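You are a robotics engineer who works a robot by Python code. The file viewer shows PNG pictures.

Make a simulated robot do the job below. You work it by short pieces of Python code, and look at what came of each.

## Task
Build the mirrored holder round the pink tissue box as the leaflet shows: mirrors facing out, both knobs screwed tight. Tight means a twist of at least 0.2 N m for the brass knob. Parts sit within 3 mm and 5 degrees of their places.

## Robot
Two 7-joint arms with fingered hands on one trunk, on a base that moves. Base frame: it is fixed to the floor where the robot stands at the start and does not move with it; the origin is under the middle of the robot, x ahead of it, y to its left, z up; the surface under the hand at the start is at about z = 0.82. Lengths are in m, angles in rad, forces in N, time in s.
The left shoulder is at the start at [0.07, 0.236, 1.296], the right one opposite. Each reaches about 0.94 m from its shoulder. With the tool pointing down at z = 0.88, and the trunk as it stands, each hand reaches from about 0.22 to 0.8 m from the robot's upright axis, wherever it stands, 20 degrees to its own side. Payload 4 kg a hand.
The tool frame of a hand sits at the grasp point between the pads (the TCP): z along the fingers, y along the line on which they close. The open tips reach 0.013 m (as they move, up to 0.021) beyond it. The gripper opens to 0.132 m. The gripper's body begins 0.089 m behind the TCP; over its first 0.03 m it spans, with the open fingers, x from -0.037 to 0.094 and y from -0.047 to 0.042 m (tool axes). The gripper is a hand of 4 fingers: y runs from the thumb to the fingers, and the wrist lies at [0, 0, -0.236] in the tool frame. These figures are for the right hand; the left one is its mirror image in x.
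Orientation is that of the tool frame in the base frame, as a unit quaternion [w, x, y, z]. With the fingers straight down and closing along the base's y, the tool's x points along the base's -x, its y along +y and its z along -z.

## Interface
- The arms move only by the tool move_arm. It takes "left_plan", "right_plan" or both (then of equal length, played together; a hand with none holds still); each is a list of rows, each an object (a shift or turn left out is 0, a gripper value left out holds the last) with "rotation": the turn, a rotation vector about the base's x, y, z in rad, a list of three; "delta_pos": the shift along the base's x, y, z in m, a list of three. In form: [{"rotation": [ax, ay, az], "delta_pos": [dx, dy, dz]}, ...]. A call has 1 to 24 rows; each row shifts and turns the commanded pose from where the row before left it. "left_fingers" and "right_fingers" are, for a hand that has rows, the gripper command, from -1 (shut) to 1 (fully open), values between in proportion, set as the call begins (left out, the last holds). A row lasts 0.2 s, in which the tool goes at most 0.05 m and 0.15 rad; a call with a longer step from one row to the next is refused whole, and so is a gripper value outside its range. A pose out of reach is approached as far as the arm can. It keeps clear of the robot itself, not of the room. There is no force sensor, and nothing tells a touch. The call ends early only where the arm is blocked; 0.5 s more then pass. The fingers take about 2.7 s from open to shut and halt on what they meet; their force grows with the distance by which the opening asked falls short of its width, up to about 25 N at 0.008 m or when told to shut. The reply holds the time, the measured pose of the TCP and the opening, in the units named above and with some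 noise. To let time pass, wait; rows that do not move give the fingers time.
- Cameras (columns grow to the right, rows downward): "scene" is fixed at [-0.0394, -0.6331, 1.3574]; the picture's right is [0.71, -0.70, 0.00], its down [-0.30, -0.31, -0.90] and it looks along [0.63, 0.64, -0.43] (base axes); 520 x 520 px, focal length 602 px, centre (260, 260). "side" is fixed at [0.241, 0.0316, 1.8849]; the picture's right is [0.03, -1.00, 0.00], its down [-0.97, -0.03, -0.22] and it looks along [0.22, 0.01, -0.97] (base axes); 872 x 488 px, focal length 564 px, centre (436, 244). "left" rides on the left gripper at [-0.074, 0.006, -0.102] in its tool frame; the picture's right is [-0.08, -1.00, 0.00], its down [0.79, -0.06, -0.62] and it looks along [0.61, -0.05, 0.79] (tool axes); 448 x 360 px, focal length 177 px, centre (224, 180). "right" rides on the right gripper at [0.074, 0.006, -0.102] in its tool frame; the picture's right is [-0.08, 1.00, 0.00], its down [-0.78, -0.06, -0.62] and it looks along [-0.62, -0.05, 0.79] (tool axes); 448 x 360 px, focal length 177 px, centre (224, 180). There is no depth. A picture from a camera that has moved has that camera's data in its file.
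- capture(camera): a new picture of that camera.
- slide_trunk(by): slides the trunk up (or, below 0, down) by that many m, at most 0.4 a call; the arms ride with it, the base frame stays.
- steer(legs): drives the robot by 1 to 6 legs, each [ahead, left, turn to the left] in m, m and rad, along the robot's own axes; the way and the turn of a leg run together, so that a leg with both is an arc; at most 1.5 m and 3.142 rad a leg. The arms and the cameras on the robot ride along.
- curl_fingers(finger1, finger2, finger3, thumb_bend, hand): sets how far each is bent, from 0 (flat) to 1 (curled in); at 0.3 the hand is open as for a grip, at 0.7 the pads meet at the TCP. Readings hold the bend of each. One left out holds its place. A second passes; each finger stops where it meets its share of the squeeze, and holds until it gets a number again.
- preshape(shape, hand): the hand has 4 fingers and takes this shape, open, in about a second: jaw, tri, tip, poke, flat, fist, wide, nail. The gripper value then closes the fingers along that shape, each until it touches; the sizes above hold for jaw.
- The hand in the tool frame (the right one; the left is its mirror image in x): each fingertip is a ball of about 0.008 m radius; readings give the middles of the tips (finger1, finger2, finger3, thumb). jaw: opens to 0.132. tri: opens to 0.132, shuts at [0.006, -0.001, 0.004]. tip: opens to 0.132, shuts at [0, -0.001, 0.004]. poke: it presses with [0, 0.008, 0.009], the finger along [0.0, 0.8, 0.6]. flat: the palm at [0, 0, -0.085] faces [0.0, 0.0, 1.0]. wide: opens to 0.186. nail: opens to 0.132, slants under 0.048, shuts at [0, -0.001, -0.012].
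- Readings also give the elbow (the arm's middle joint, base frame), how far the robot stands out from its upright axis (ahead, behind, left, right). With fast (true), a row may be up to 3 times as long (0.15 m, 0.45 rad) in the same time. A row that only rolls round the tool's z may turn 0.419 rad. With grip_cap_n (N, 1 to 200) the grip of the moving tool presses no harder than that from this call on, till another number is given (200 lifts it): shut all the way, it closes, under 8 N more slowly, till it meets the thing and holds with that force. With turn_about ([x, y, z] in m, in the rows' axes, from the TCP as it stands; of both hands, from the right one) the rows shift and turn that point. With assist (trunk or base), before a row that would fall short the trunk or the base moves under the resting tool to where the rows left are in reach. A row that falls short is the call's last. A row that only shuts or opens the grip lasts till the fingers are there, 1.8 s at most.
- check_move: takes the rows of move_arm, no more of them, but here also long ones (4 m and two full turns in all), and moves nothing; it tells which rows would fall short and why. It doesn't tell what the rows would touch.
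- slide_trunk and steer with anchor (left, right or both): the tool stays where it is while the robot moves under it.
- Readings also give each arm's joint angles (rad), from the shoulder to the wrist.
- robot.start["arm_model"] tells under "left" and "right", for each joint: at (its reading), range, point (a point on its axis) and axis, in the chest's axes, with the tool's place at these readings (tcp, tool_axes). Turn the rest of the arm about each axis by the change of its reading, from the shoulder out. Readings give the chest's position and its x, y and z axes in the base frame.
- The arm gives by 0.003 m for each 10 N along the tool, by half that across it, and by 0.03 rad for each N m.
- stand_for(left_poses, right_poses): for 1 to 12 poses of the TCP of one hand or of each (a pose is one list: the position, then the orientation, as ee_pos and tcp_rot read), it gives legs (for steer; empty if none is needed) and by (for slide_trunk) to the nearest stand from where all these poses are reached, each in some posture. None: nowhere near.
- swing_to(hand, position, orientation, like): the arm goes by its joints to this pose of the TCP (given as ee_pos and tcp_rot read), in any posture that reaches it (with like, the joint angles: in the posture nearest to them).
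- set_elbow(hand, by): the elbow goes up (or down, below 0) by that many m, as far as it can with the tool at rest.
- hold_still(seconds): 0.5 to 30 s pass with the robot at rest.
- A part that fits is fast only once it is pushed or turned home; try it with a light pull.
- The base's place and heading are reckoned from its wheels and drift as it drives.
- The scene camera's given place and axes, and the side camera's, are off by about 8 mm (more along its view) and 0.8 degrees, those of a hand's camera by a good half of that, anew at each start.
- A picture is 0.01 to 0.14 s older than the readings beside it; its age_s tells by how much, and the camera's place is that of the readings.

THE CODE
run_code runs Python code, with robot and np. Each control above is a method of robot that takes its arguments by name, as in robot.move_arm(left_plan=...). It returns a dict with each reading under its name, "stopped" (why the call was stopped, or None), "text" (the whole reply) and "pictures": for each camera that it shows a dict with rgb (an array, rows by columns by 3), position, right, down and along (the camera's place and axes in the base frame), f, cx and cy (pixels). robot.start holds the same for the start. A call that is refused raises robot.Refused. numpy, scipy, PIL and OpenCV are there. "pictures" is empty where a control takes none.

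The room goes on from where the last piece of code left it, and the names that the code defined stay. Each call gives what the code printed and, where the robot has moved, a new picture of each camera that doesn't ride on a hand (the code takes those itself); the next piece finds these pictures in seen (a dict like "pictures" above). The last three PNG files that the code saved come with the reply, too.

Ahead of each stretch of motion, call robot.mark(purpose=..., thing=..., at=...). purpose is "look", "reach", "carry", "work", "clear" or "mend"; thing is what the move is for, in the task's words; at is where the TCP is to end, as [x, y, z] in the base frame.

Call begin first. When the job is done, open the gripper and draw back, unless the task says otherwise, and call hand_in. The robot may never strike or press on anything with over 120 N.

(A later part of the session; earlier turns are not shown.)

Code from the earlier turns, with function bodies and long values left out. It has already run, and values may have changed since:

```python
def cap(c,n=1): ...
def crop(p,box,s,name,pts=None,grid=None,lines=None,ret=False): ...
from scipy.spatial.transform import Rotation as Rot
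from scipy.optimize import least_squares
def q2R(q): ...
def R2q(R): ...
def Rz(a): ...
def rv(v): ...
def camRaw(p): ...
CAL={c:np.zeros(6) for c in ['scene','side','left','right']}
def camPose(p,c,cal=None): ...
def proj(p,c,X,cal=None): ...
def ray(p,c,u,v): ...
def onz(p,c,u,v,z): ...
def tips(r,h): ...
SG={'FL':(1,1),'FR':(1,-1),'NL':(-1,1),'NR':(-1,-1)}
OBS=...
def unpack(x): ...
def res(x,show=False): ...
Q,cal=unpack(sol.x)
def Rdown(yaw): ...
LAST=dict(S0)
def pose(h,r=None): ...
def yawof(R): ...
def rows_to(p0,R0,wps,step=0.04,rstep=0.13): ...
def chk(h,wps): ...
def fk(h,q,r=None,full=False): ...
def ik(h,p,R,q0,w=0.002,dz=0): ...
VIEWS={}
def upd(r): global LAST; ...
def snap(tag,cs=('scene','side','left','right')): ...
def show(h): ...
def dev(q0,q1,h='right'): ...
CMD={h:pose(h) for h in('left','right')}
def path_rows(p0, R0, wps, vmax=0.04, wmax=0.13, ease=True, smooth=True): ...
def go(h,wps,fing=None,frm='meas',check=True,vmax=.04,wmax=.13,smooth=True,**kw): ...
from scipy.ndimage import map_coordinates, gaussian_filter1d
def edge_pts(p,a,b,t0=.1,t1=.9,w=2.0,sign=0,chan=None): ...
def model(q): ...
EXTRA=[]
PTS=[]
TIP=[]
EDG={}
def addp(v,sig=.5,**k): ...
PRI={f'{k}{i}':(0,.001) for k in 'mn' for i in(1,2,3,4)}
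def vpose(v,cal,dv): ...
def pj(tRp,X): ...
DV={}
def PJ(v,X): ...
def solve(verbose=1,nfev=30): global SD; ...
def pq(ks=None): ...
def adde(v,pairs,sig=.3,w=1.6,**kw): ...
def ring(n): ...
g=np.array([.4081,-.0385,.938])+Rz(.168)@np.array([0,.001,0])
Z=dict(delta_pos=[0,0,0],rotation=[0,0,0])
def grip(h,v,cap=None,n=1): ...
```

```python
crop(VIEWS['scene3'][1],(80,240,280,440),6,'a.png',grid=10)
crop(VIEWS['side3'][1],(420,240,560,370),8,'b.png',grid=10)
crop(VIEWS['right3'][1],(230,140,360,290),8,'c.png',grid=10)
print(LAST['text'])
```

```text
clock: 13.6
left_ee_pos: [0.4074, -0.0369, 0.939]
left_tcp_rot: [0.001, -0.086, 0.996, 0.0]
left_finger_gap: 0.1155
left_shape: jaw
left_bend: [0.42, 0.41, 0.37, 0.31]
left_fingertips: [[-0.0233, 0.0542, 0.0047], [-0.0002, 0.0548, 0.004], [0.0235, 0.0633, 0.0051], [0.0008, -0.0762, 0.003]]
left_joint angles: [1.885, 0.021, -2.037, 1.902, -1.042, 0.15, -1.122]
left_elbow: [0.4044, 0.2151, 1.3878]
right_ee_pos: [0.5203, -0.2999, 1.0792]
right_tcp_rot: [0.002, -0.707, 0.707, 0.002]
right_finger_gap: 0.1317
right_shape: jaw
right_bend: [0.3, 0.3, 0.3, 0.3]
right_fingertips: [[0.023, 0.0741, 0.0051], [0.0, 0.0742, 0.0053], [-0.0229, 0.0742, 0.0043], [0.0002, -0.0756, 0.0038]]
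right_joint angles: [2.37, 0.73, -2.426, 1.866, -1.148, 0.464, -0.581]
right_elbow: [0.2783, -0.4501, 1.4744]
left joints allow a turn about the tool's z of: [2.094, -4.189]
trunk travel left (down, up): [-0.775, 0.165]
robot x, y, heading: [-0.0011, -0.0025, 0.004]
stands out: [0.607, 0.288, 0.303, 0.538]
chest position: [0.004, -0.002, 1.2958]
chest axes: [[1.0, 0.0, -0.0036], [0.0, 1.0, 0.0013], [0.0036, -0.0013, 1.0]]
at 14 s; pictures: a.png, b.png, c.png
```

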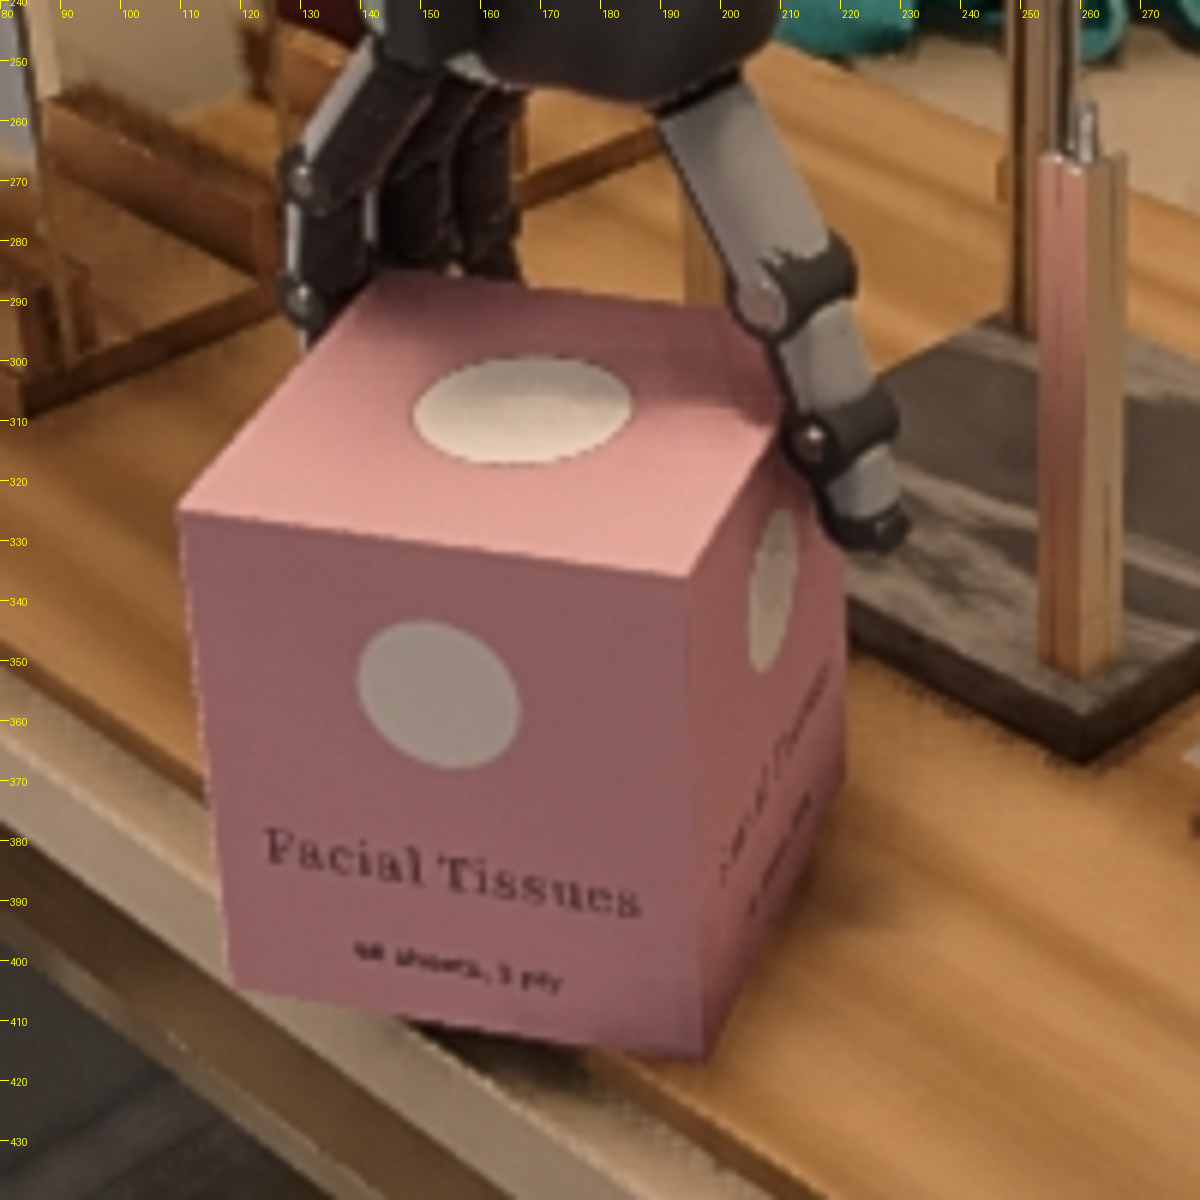

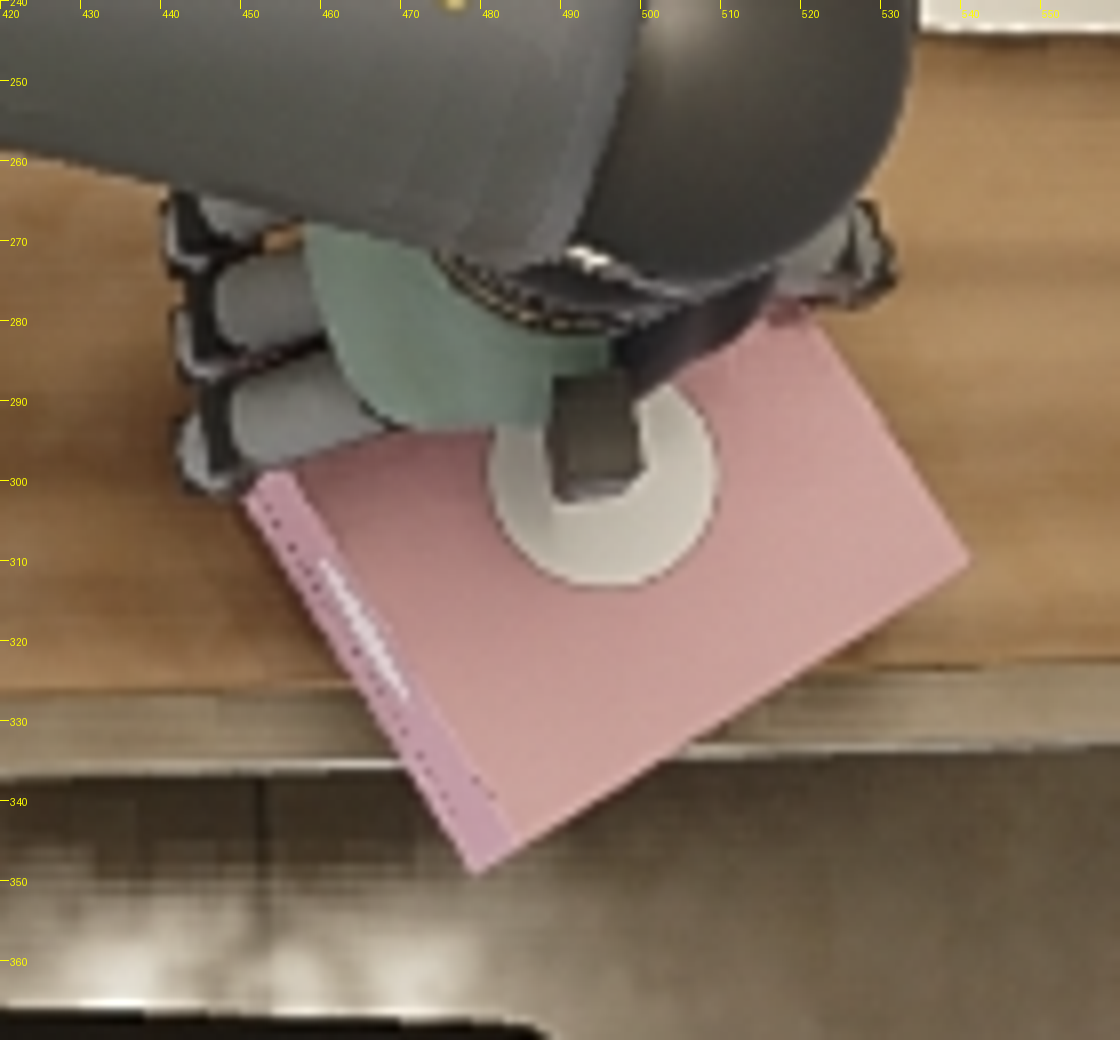

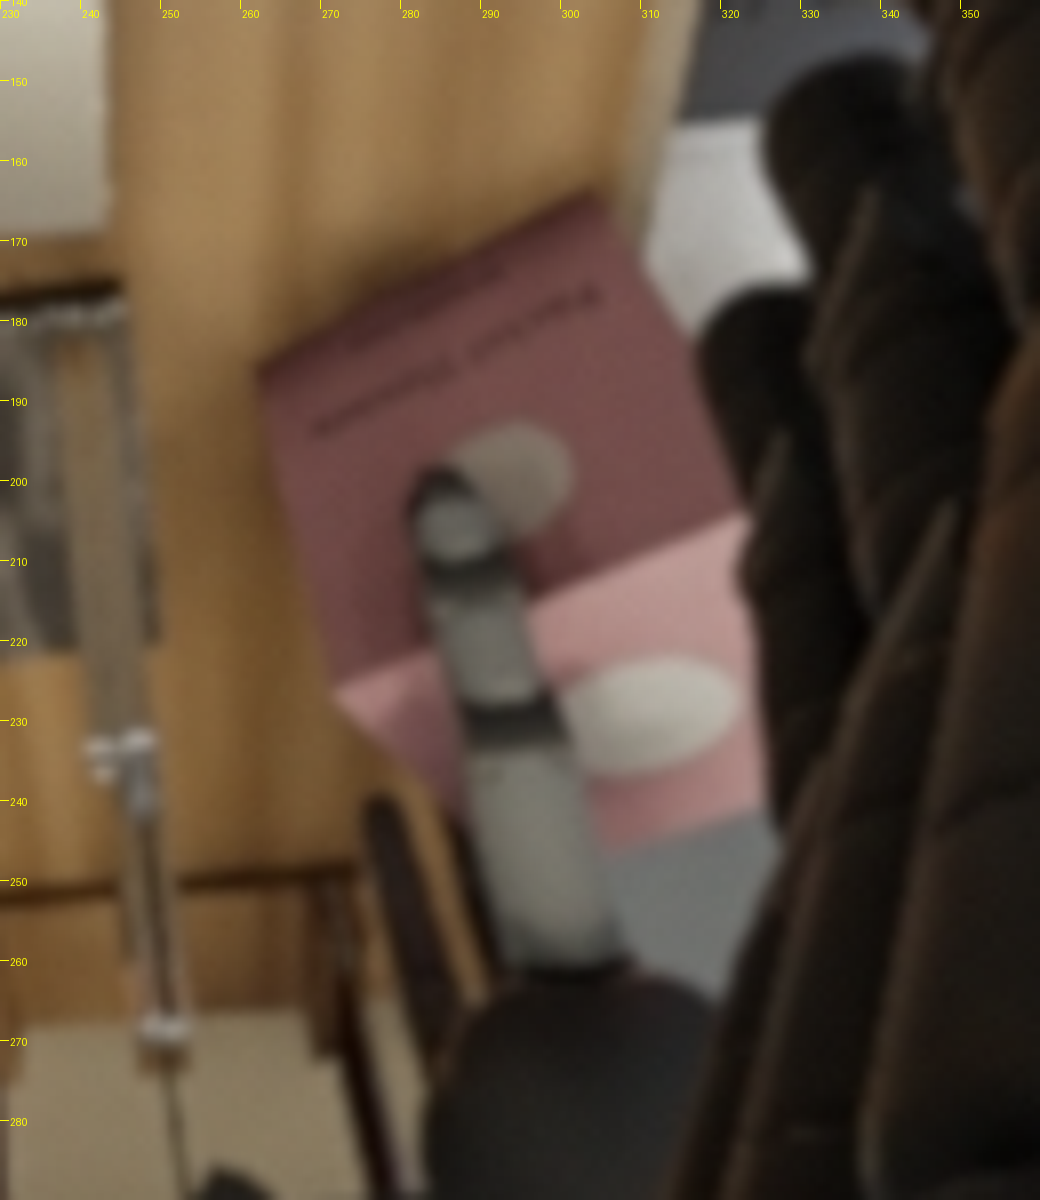

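```python
def boxpts(c,R):
    M={}
    for k,(i,j) in SG.items():
        for n,s in(('t',1),('b',-1)): M[n+k]=c+R@np.array([i*Q['bw']/2,j*Q['bw2']/2,s*Q['bh']/2])
    return M
def fitpose(fn,obs,c0,R0,edges=(),it=2,w=1.6,prior=(.05,.5),verbose=True):
    E=[]
    def res(x,show=False):
        M=fn(c0+x[:3],rv(x[3:])@R0); r=[x[:3]/prior[0],x[3:]/prior[1]]
        for v,o in obs.items():
            e=PJ(v,[M[k] for k in o])-np.array(list(o.values())); r.append(e.ravel()/.5)
            if show: print(v,dict(zip(o,np.round(e,1).tolist())))
        for v,a,b,P in E:
            A,B=PJ(v,[M[a],M[b]]); d=(B-A)/np.linalg.norm(B-A); e=(P-A)@np.array([-d[1],d[0]]); r.append(e/.3)
            if show: print('  ',v,a,b,e.round(1))
        return np.concatenate(r)
    x=np.zeros(6)
    if obs: x=least_squares(res,x,loss='soft_l1',x_scale=.01).x
    s=None
    for k in range(it if edges else 0):
        M=fn(c0+x[:3],rv(x[3:])@R0); E=[]
        for v,es in edges.items():
            for e in es:
                e=e.split(); a,b=e[:2]; t=[float(z) for z in e[2:4]] or [.1,.9]; sg=int(e[4]) if len(e)>4 else 0
                A,B=PJ(v,[M[a],M[b]]); P=edge_pts(VIEWS[v][1],A,B,*t,w=w if k==0 else min(w,1.6),sign=sg)
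                if len(P): E.append((v,a,b,P))
        s=least_squares(res,x,loss='soft_l1',x_scale=.01); x=s.x
    if verbose: res(x,True)
    if s is not None: print('sd',1e3*np.sqrt(np.diag(np.linalg.inv(s.jac.T@s.jac))))
    return c0+x[:3],rv(x[3:])@R0
obs={'scene3':dict(tNL=(109.7,324.7),tNR=(194.8,336),tFL=(143.3,284.7),bNL=(118.7,404.5),bNR=(197.7,417),bFR=(221,369)),
'side3':dict(tNR=(541.3,309.8),tNL=(485,345.5),bNL=(479.5,349.5)),
'left3':dict(tFR=(315,141.7),tFL=(135.5,194),tNL=(201.7,271.7),bFR=(268.5,90.5),bFL=(173,124)),
'right3':dict(bNR=(304,163.5),bFR=(261.8,186.5),tFR=(271.3,226.7),tNR=(323.5,204))}
bc,bR=fitpose(boxpts,obs,np.array([.37,-.06,.9]),Rz(.55),edges={'scene3':['tNL tNR','tNL tFL','tNL bNL','tNR tFR .1 .6'],'side3':['tNR tNL','tNR tFR .1 .5'],'left3':['tFR tFL','tFL tNL','tFR bFR']})
print(bc,Rot.from_matrix(bR).as_euler('xyz')); 
p,R=pose('left')
for k,X in boxpts(bc,bR).items(): print(k,X,R.T@(X-p))
print((tips(LAST,'left')-bc)@bR)
```

```text
scene3 {'tNL': [-0.2, -0.1], 'tNR': [-0.1, 0.2], 'tFL': [1.0, -0.2], 'bNL': [-0.7, -0.2], 'bNR': [0.0, 0.4], 'bFR': [0.4, -0.7]}
side3 {'tNR': [0.8, 0.4], 'tNL': [0.1, 0.3], 'bNL': [0.1, -0.1]}
left3 {'tFR': [-0.7, 0.4], 'tFL': [-3.6, -0.4], 'tNL': [-0.4, -0.1], 'bFR': [-0.3, -0.3], 'bFL': [2.1, -0.5]}
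right3 {'bNR': [0.7, -0.9], 'bFR': [-0.0, -0.9], 'tFR': [0.6, -0.3], 'tNR': [6.5, -2.1]}
   scene3 tNL tNR [0.2 0.2 0.1 0.1 0.  0.1]
   scene3 tNL tFL [-0.3 -0.3 -0.2 -0.3]
   scene3 tNL bNL [ 0.5  0.5  0.6  0.5 -0.8 -0.8]
   scene3 tNR tFR [-0.2 -0.1]
   side3 tNR tNL [-0.1 -0.1 -0.1 -0.1 -0.2]
   side3 tNR tFR [-0.3 -0.2]
   left3 tFR tFL [ 0.2  0.3 -1.2]
   left3 tFL tNL [-1.4 -1.2 -0.   0.3  0.4  0.4]
   left3 tFR bFR [0.2 0.2 0.1 0.  0.1]
sd [0.1331 0.177  0.1242 2.3397 1.8374 2.2424]
[ 0.3708 -0.058   0.8985] [-0.0007  0.0021  0.5781]
tFL [0.3871 0.0192 0.9603] [ 0.0103  0.0587 -0.0213]
bFL [0.387  0.0189 0.8364] [0.0108 0.0585 0.1026]
tFR [ 0.448  -0.0741  0.9604] [-0.0336 -0.0436 -0.0213]
bFR [ 0.4478 -0.0743  0.8365] [-0.0332 -0.0437  0.1026]
tNL [ 0.2937 -0.0418  0.9605] [ 0.1128  0.0147 -0.0217]
bNL [ 0.2936 -0.042   0.8366] [0.1132 0.0145 0.1022]
tNR [ 0.3546 -0.135   0.9606] [ 0.0688 -0.0876 -0.0217]
bNR [ 0.3544 -0.1352  0.8367] [ 0.0693 -0.0878  0.1022]
[[ 0.085   0.0383  0.036 ]
 [ 0.064   0.0479  0.0367]
 [ 0.0456  0.0651  0.0355]
 [ 0.0113 -0.072   0.0375]]
at 14 s; pictures: none, as the robot has not moved
```

```python
bya=Rot.from_matrix(bR).as_euler('xyz')[2]
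g=np.array([bc[0],bc[1],.954])+Rz(bya)@np.array([0,.001,0])
robot.mark(purpose='mend',thing='pink tissue box (grip anew after it slid)',at=g.tolist())
r=grip('left',1)
p,R=CMD['left']
r=go('left',[(p+[0,0,.046],R),(g*[1,1,0]+[0,0,.987],Rdown(bya))],frm='cmd',vmax=.025,wmax=.11)
snap('4')
crop(VIEWS['left4'][1],(0,0,448,360),3,'a.png',grid=20)
bc2,bR2=fitpose(boxpts,{},bc,bR,edges={'scene4':['tNL tNR','tNL tFL','tNR tFR .1 .6'],'left4':['tFR tFL','tFL tNL','tNL tNR','tNR tFR']},w=3)
print(bc2,Rot.from_matrix(bR2).as_euler('xyz')); p,R=pose('left'); print(R.T@(bc2-p))
```

```text
left [ 0.4073 -0.0369  0.939 ] yaw 0.1723 z [ 0.0022 -0.0018 -1.    ] gap 0.1315 q [1.885, 0.023, -2.037, 1.904, -1.042, 0.15, -1.122] t 14.6 stopped None
[0.3, 0.3, 0.3, 0.3] [[-0.0239, 0.0729, 0.0045], [-0.0009, 0.0738, 0.005], [0.0231, 0.0738, 0.0049], [-0.0001, -0.0751, 0.0036]]
7 rows; err mm [-1.7249  1.2978  1.8   ] mrad [ 3.0578 -3.2648  2.1736]
left [ 0.3685 -0.0559  0.9888] yaw 0.5802 z [ 0.0033  0.0031 -1.    ] gap 0.1319 q [1.922, 0.007, -1.873, 1.988, -1.162, 0.199, -0.593] t 16.3 stopped None
   scene4 tNL tNR [-0.1 -0.1  0.1  0.1 -0.1 -0. ]
   scene4 tNL tFL [0.5 0.4 1.4 0.6]
   scene4 tNR tFR [0.5 0.5]
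   left4 tFL tNL [0.3 0.1 0.5 0.3 0.2]
   left4 tNL tNR [ 0.  -0.1 -0.  -0.1  0.1  0.2]
   left4 tNR tFR [-0.1 -0.1  0.1  0.1  0.   0. ]
sd [0.2316 0.2633 0.1768 4.8303 4.0403 3.2975]
[ 0.3679 -0.0579  0.8989] [-0.0013  0.0071  0.6039]
[ 0.002  -0.0014  0.0899]
at 16 s; pictures: scene, side, a.png
```

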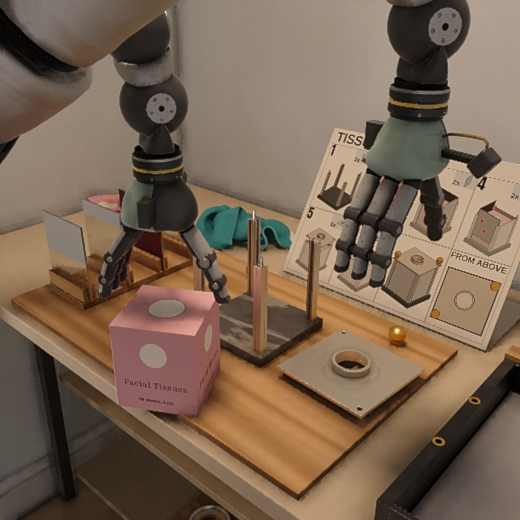

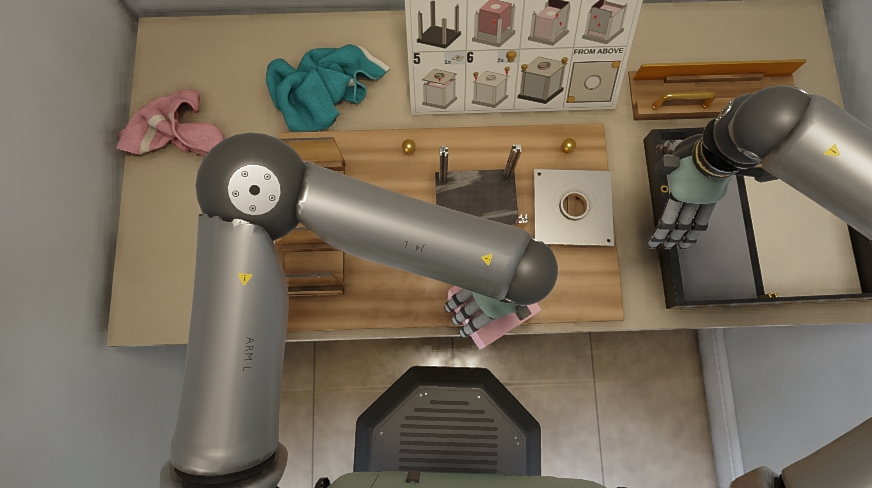

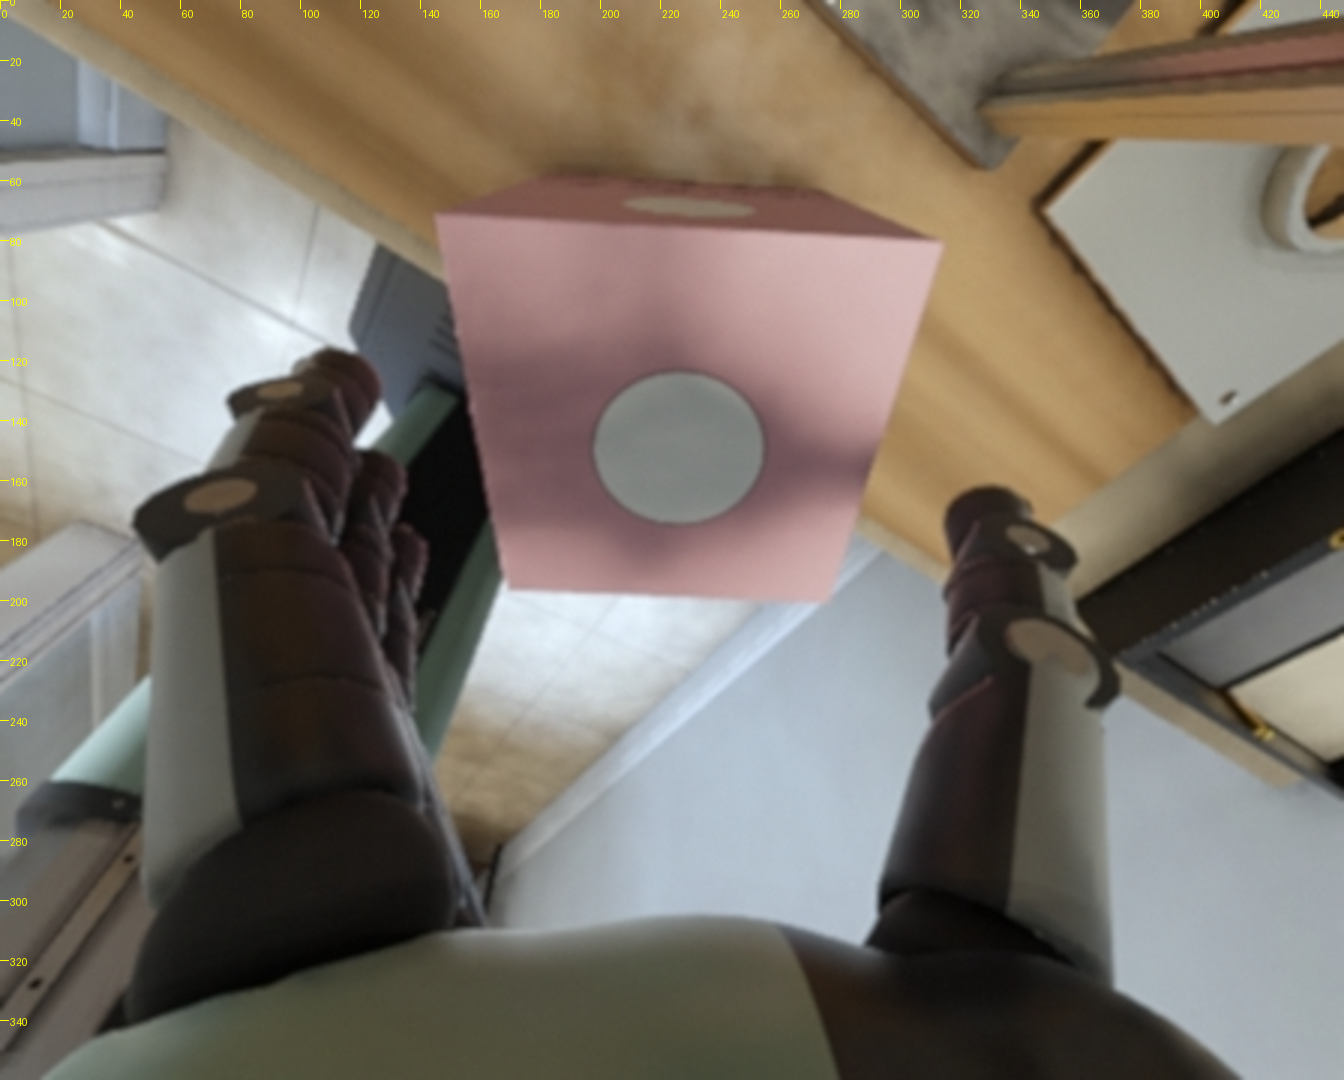

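```python
bc,bR=fitpose(boxpts,{'left4':dict(tFL=(145.3,71),tFR=(314.3,80.5),tNR=(276.7,200.7),tNL=(169.3,196.3))},bc2,bR2,edges={'scene4':['tNL tNR','tNR tFR .1 .6'],'left4':['tFR tFL','tFL tNL','tNL tNR','tNR tFR']},verbose=False)
bya=Rot.from_matrix(bR).as_euler('xyz')[2]; print(bc,bya)
g=np.array([bc[0],bc[1],.953])+Rz(bya)@np.array([0,.001,0])
def gv(gap): return float(np.clip(2*gap/.132-1,-1,1))
e=pose('left')[0]-CMD['left'][0]
r=go('left',[(g-e*[.8,.5,.3],Rdown(bya))],frm='cmd',vmax=.018,fing=gv(.124))
print(LAST['left_fingertips'],LAST['left_bend'])
snap('5')
crop(VIEWS['left5'][1],(0,0,448,360),3,'a.png',grid=20)
crop(VIEWS['scene5'][1],(80,220,280,420),6,'b.png',grid=10)
print((tips(LAST,'left')-bc)@bR)
```

```text
sd [0.3037 0.276  0.1776 5.5209 5.4866 2.1876]
[ 0.3673 -0.0578  0.8992] 0.6076347642950939
3 rows; err mm [-0.8598  0.9649  1.04  ] mrad [ 3.7043 -5.1281 -0.1943]
left [ 0.3672 -0.0567  0.9535] yaw 0.6074 z [ 0.0051  0.0037 -1.    ] gap 0.1251 q [1.869, -0.021, -1.936, 1.97, -1.121, 0.129, -0.569] t 17.4 stopped None
[[-0.0239, 0.0677, 0.0049], [0.0004, 0.0692, 0.0068], [0.023, 0.07, 0.0053], [0.0004, -0.0703, 0.0052]] [0.33, 0.33, 0.33, 0.32]
[[ 0.0245  0.0691  0.049 ]
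 [ 0.0002  0.0706  0.0469]
 [-0.0224  0.0714  0.0482]
 [ 0.0002 -0.0689  0.0498]]
at 17 s; pictures: scene, side, a.png, b.png
```

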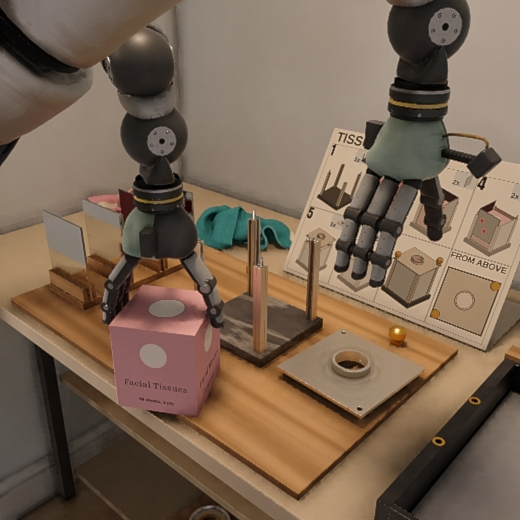

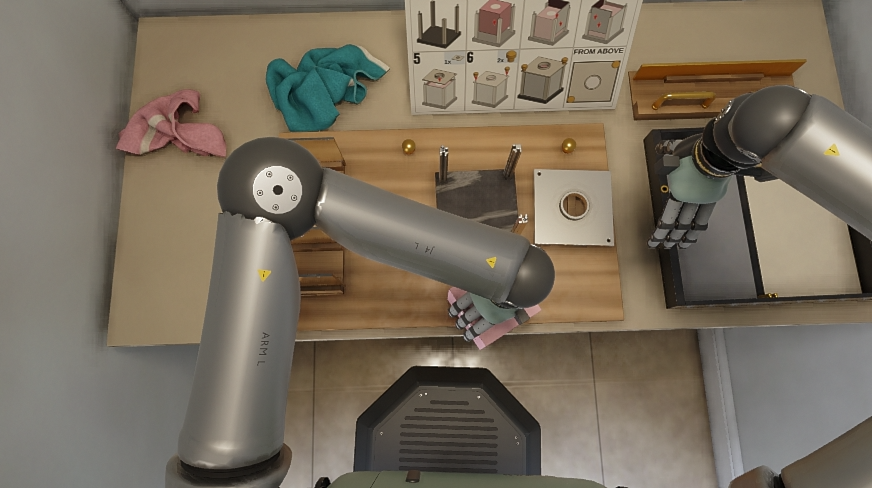

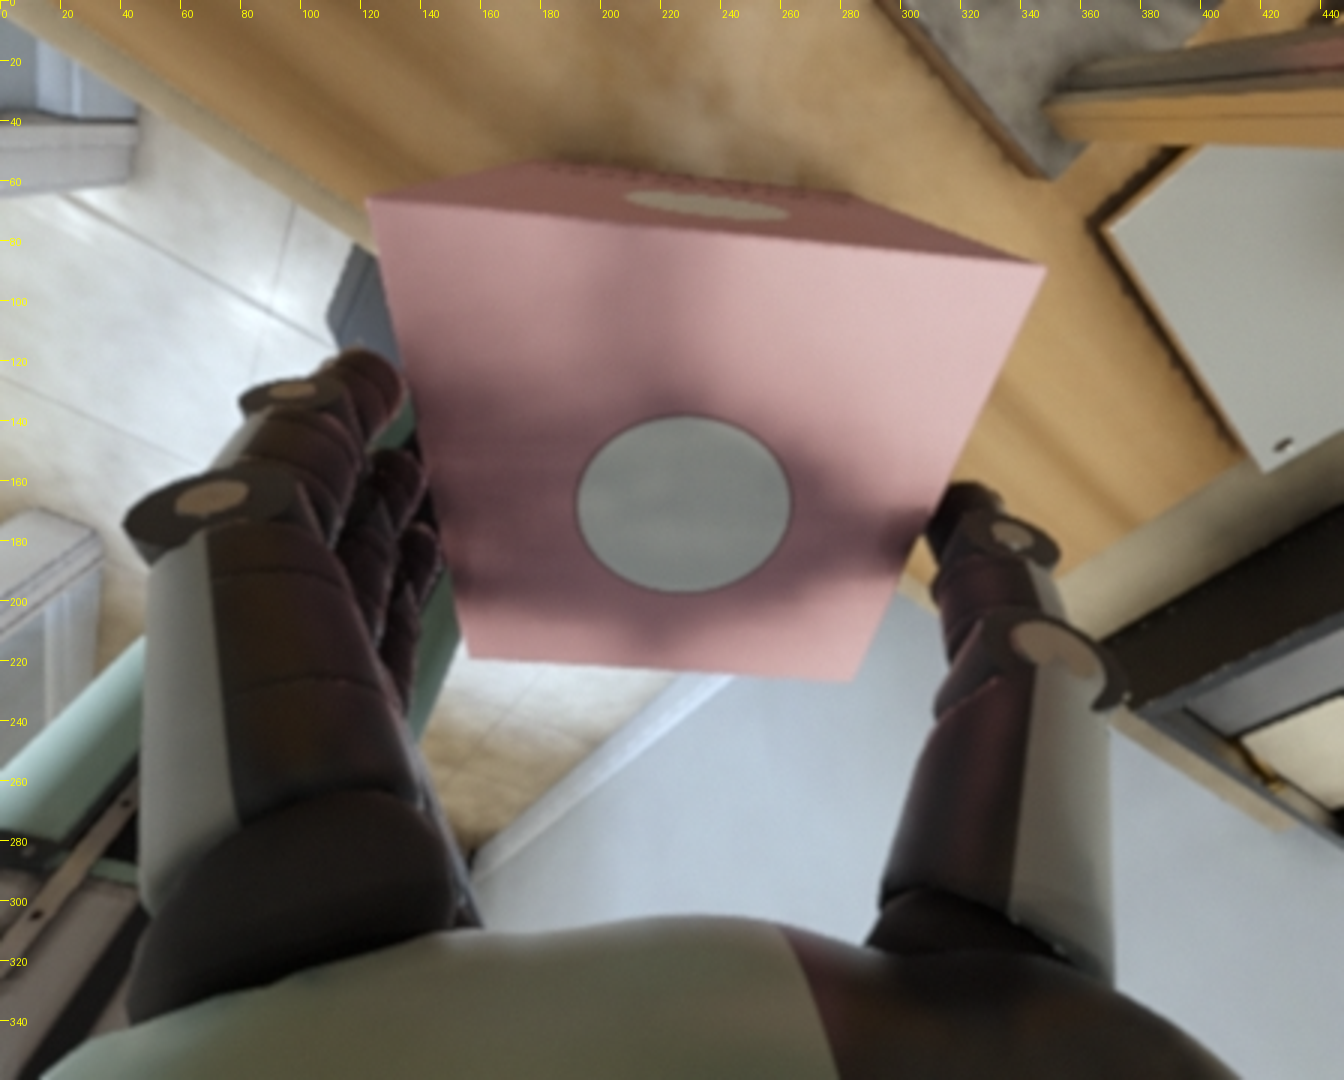

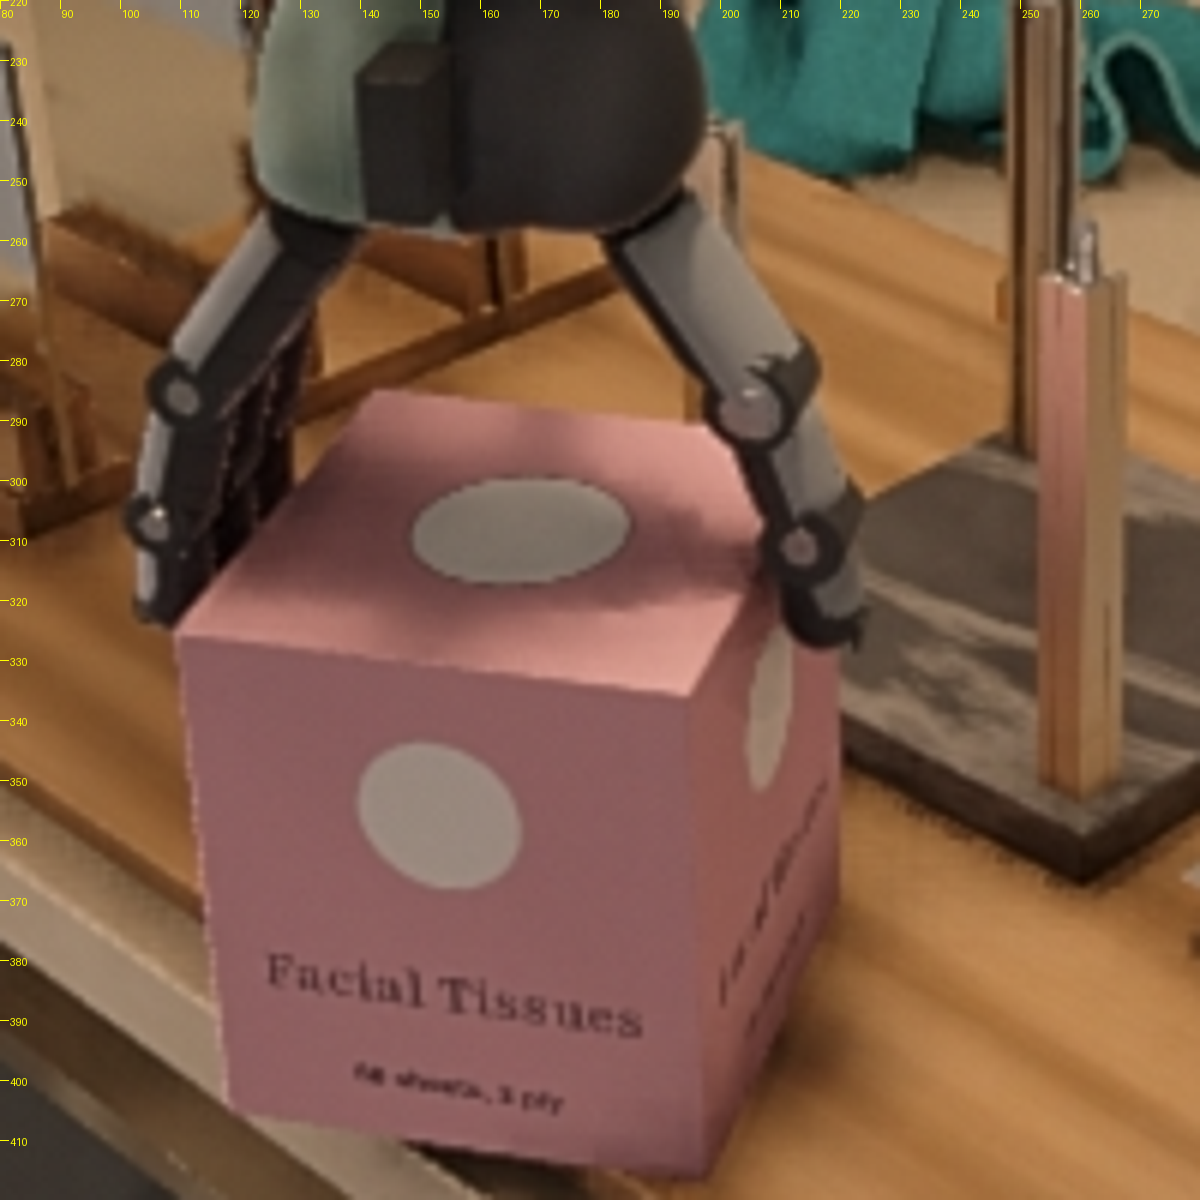

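```python
r=grip('left',gv(.106),8)
snap('6')
crop(VIEWS['left6'][1],(0,0,448,360),3,'a.png',grid=20)
crop(VIEWS['scene6'][1],(80,220,280,420),6,'b.png',grid=10)
print((tips(LAST,'left')-bc)@bR)
```

```text
left [ 0.367  -0.0566  0.9539] yaw 0.6074 z [ 0.0051  0.0037 -1.    ] gap 0.1077 q [1.869, -0.019, -1.936, 1.972, -1.121, 0.127, -0.567] t 18.9 stopped None
[0.38, 0.38, 0.38, 0.37] [[-0.0238, 0.0598, 0.0044], [-0.0002, 0.0616, 0.006], [0.0223, 0.0603, 0.0058], [-0.0001, -0.0642, 0.0037]]
[[ 0.0243  0.0614  0.0499]
 [ 0.0007  0.0632  0.0482]
 [-0.0218  0.0619  0.0482]
 [ 0.0006 -0.0626  0.0516]]
at 19 s; pictures: scene, side, a.png, b.png
```

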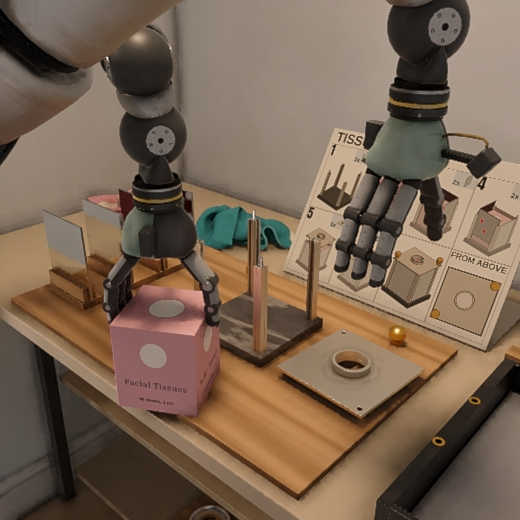

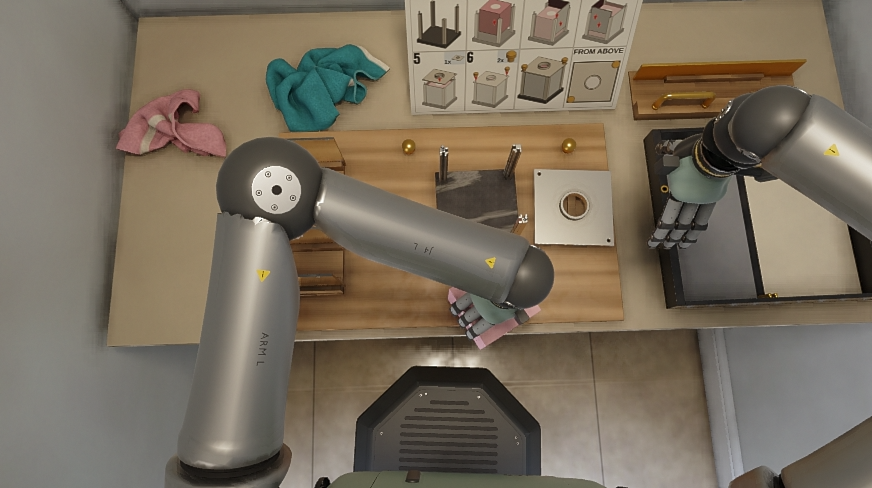

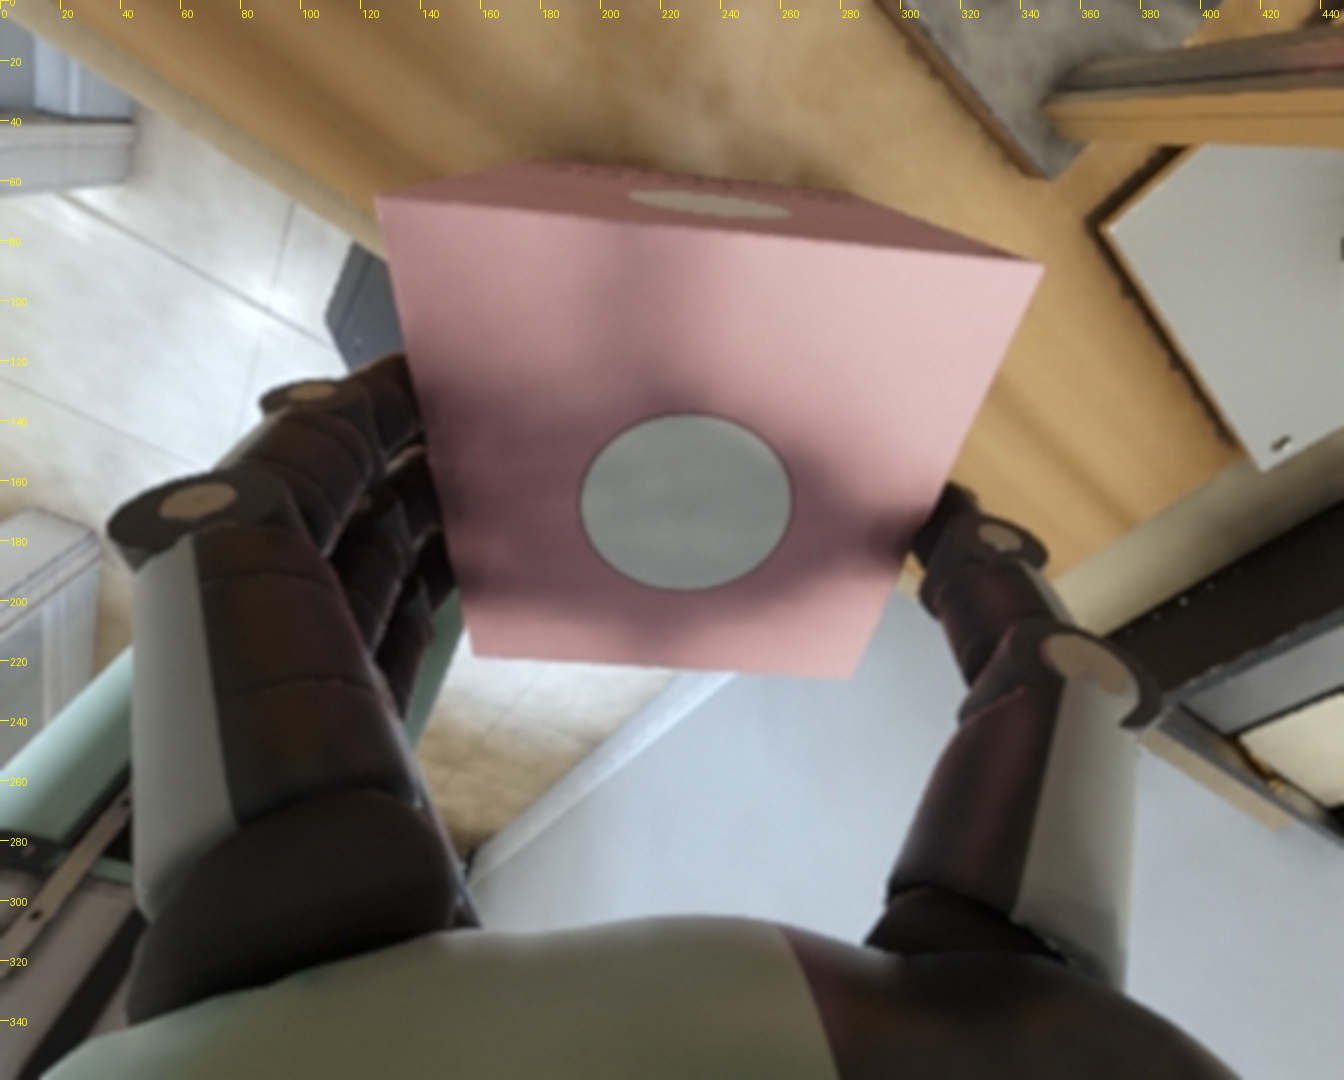

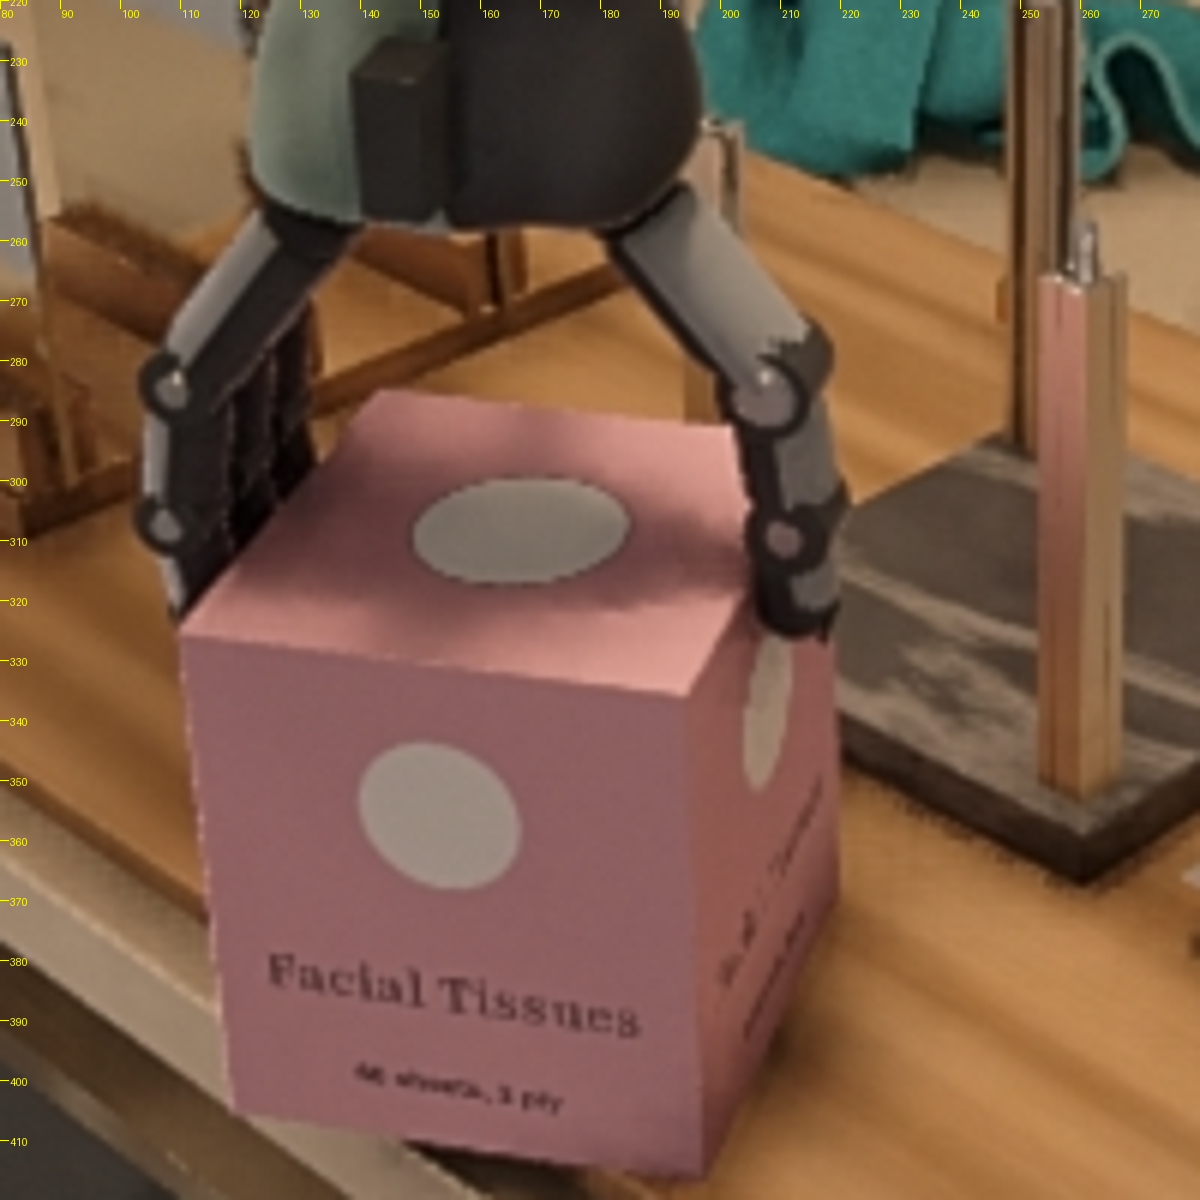

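```python
robot.mark(purpose='carry',thing='pink tissue box',at=[.559,-.032,.97])
p,R=CMD['left']
r=go('left',[(p+[.002,0,.02],R),(p+[.018,.005,.055],Rdown(.5))],frm='cmd',vmax=.018)
snap('7')
crop(VIEWS['left7'][1],(0,0,448,360),3,'a.png',grid=20)
print(LAST['left_fingertips'],LAST['left_bend'])
```

```text
5 rows; err mm [-0.4598  1.5649  1.34  ] mrad [1.9374 0.4947 1.1114]
left [ 0.3856 -0.0511  1.0088] yaw 0.5011 z [-0.0005  0.0019 -1.    ] gap 0.1067 q [1.972, 0.037, -1.868, 1.967, -1.161, 0.262, -0.714] t 20.4 stopped None
[[-0.0238, 0.0598, 0.0044], [0.0013, 0.0596, 0.0048], [0.0223, 0.0603, 0.0058], [0.0004, -0.065, 0.0048]] [0.39, 0.38, 0.38, 0.37]
at 20 s; pictures: scene, side, a.png
```

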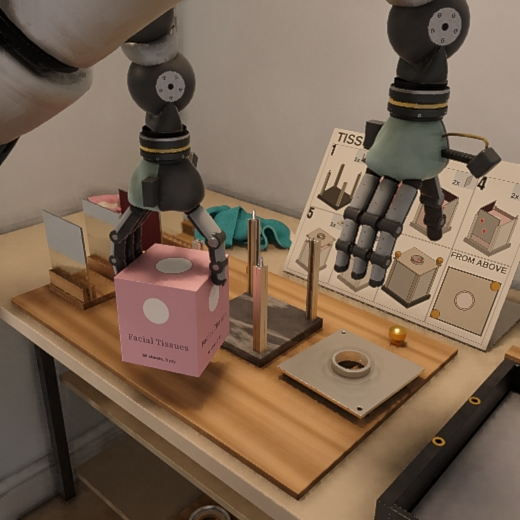

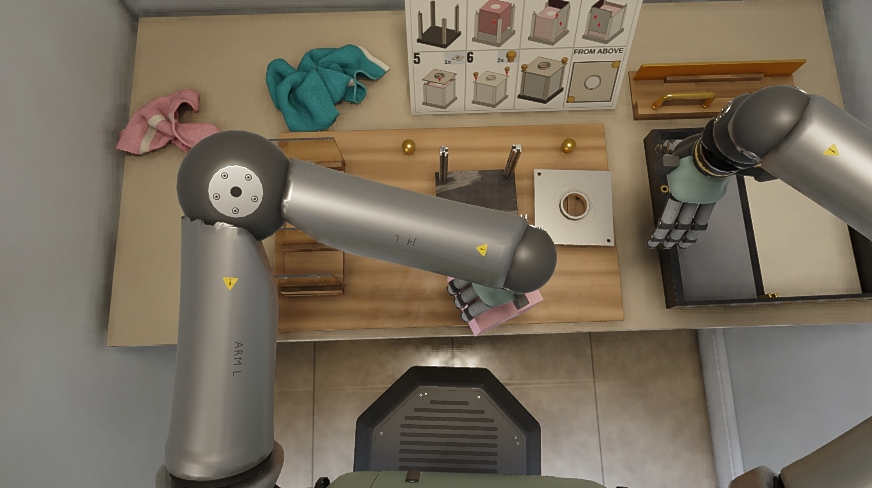

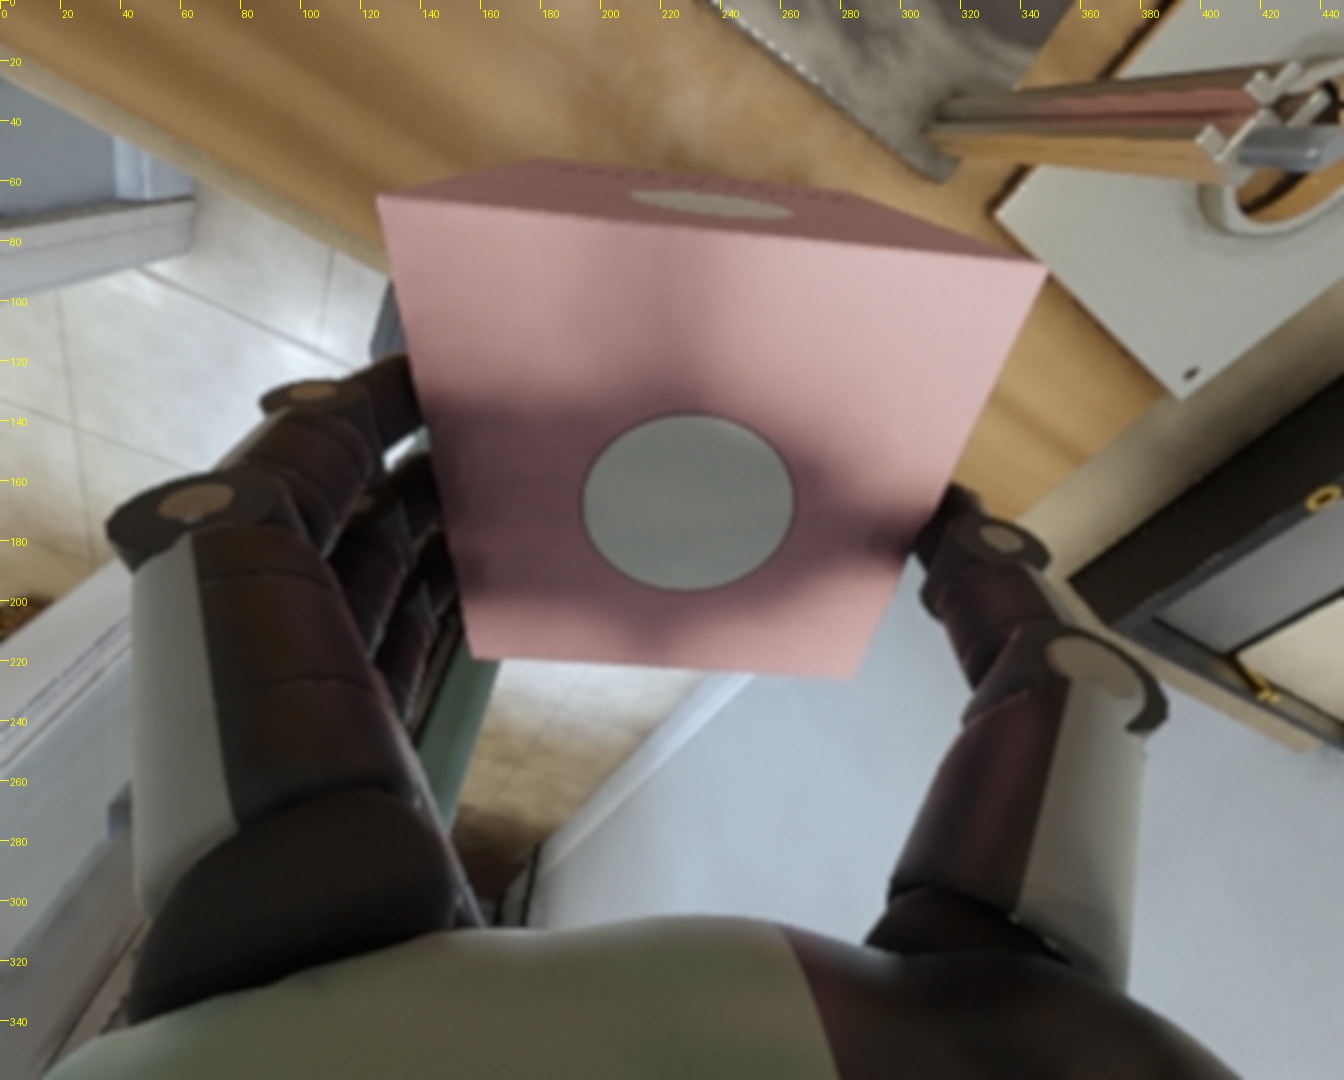

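```python
r=go('left',[([.402,-.046,1.125],Rdown(.3)),([.45,-.04,1.15],Rdown(.2)),([Q['ax'],Q['ay']+.0012,1.138],Rdown(Q['aya']))],frm='cmd',vmax=.033)
snap('8')
crop(VIEWS['left8'][1],(0,0,448,360),3,'a.png',grid=20)
crop(VIEWS['scene8'][1],(170,110,350,380),5,'b.png',grid=10)
crop(VIEWS['right8'][1],(140,160,300,350),6,'c.png',grid=10)
print(LAST['left_fingertips'],LAST['left_bend'])
```

```text
10 rows; err mm [-3.1126 -0.2086  2.3   ] mrad [ 2.2351 -5.9183 -2.6594]
left [ 0.556  -0.0311  1.1403] yaw 0.076 z [ 0.0059  0.0022 -1.    ] gap 0.1059 q [2.232, -0.038, -2.107, 1.372, -1.155, 0.747, -1.676] t 23.0 stopped None
[[-0.0238, 0.0598, 0.0044], [0.0005, 0.061, 0.0049], [0.0222, 0.0623, 0.0053], [0.0003, -0.0649, 0.0035]] [0.38, 0.38, 0.38, 0.37]
at 23 s; pictures: scene, side, a.png, b.png, c.png
```

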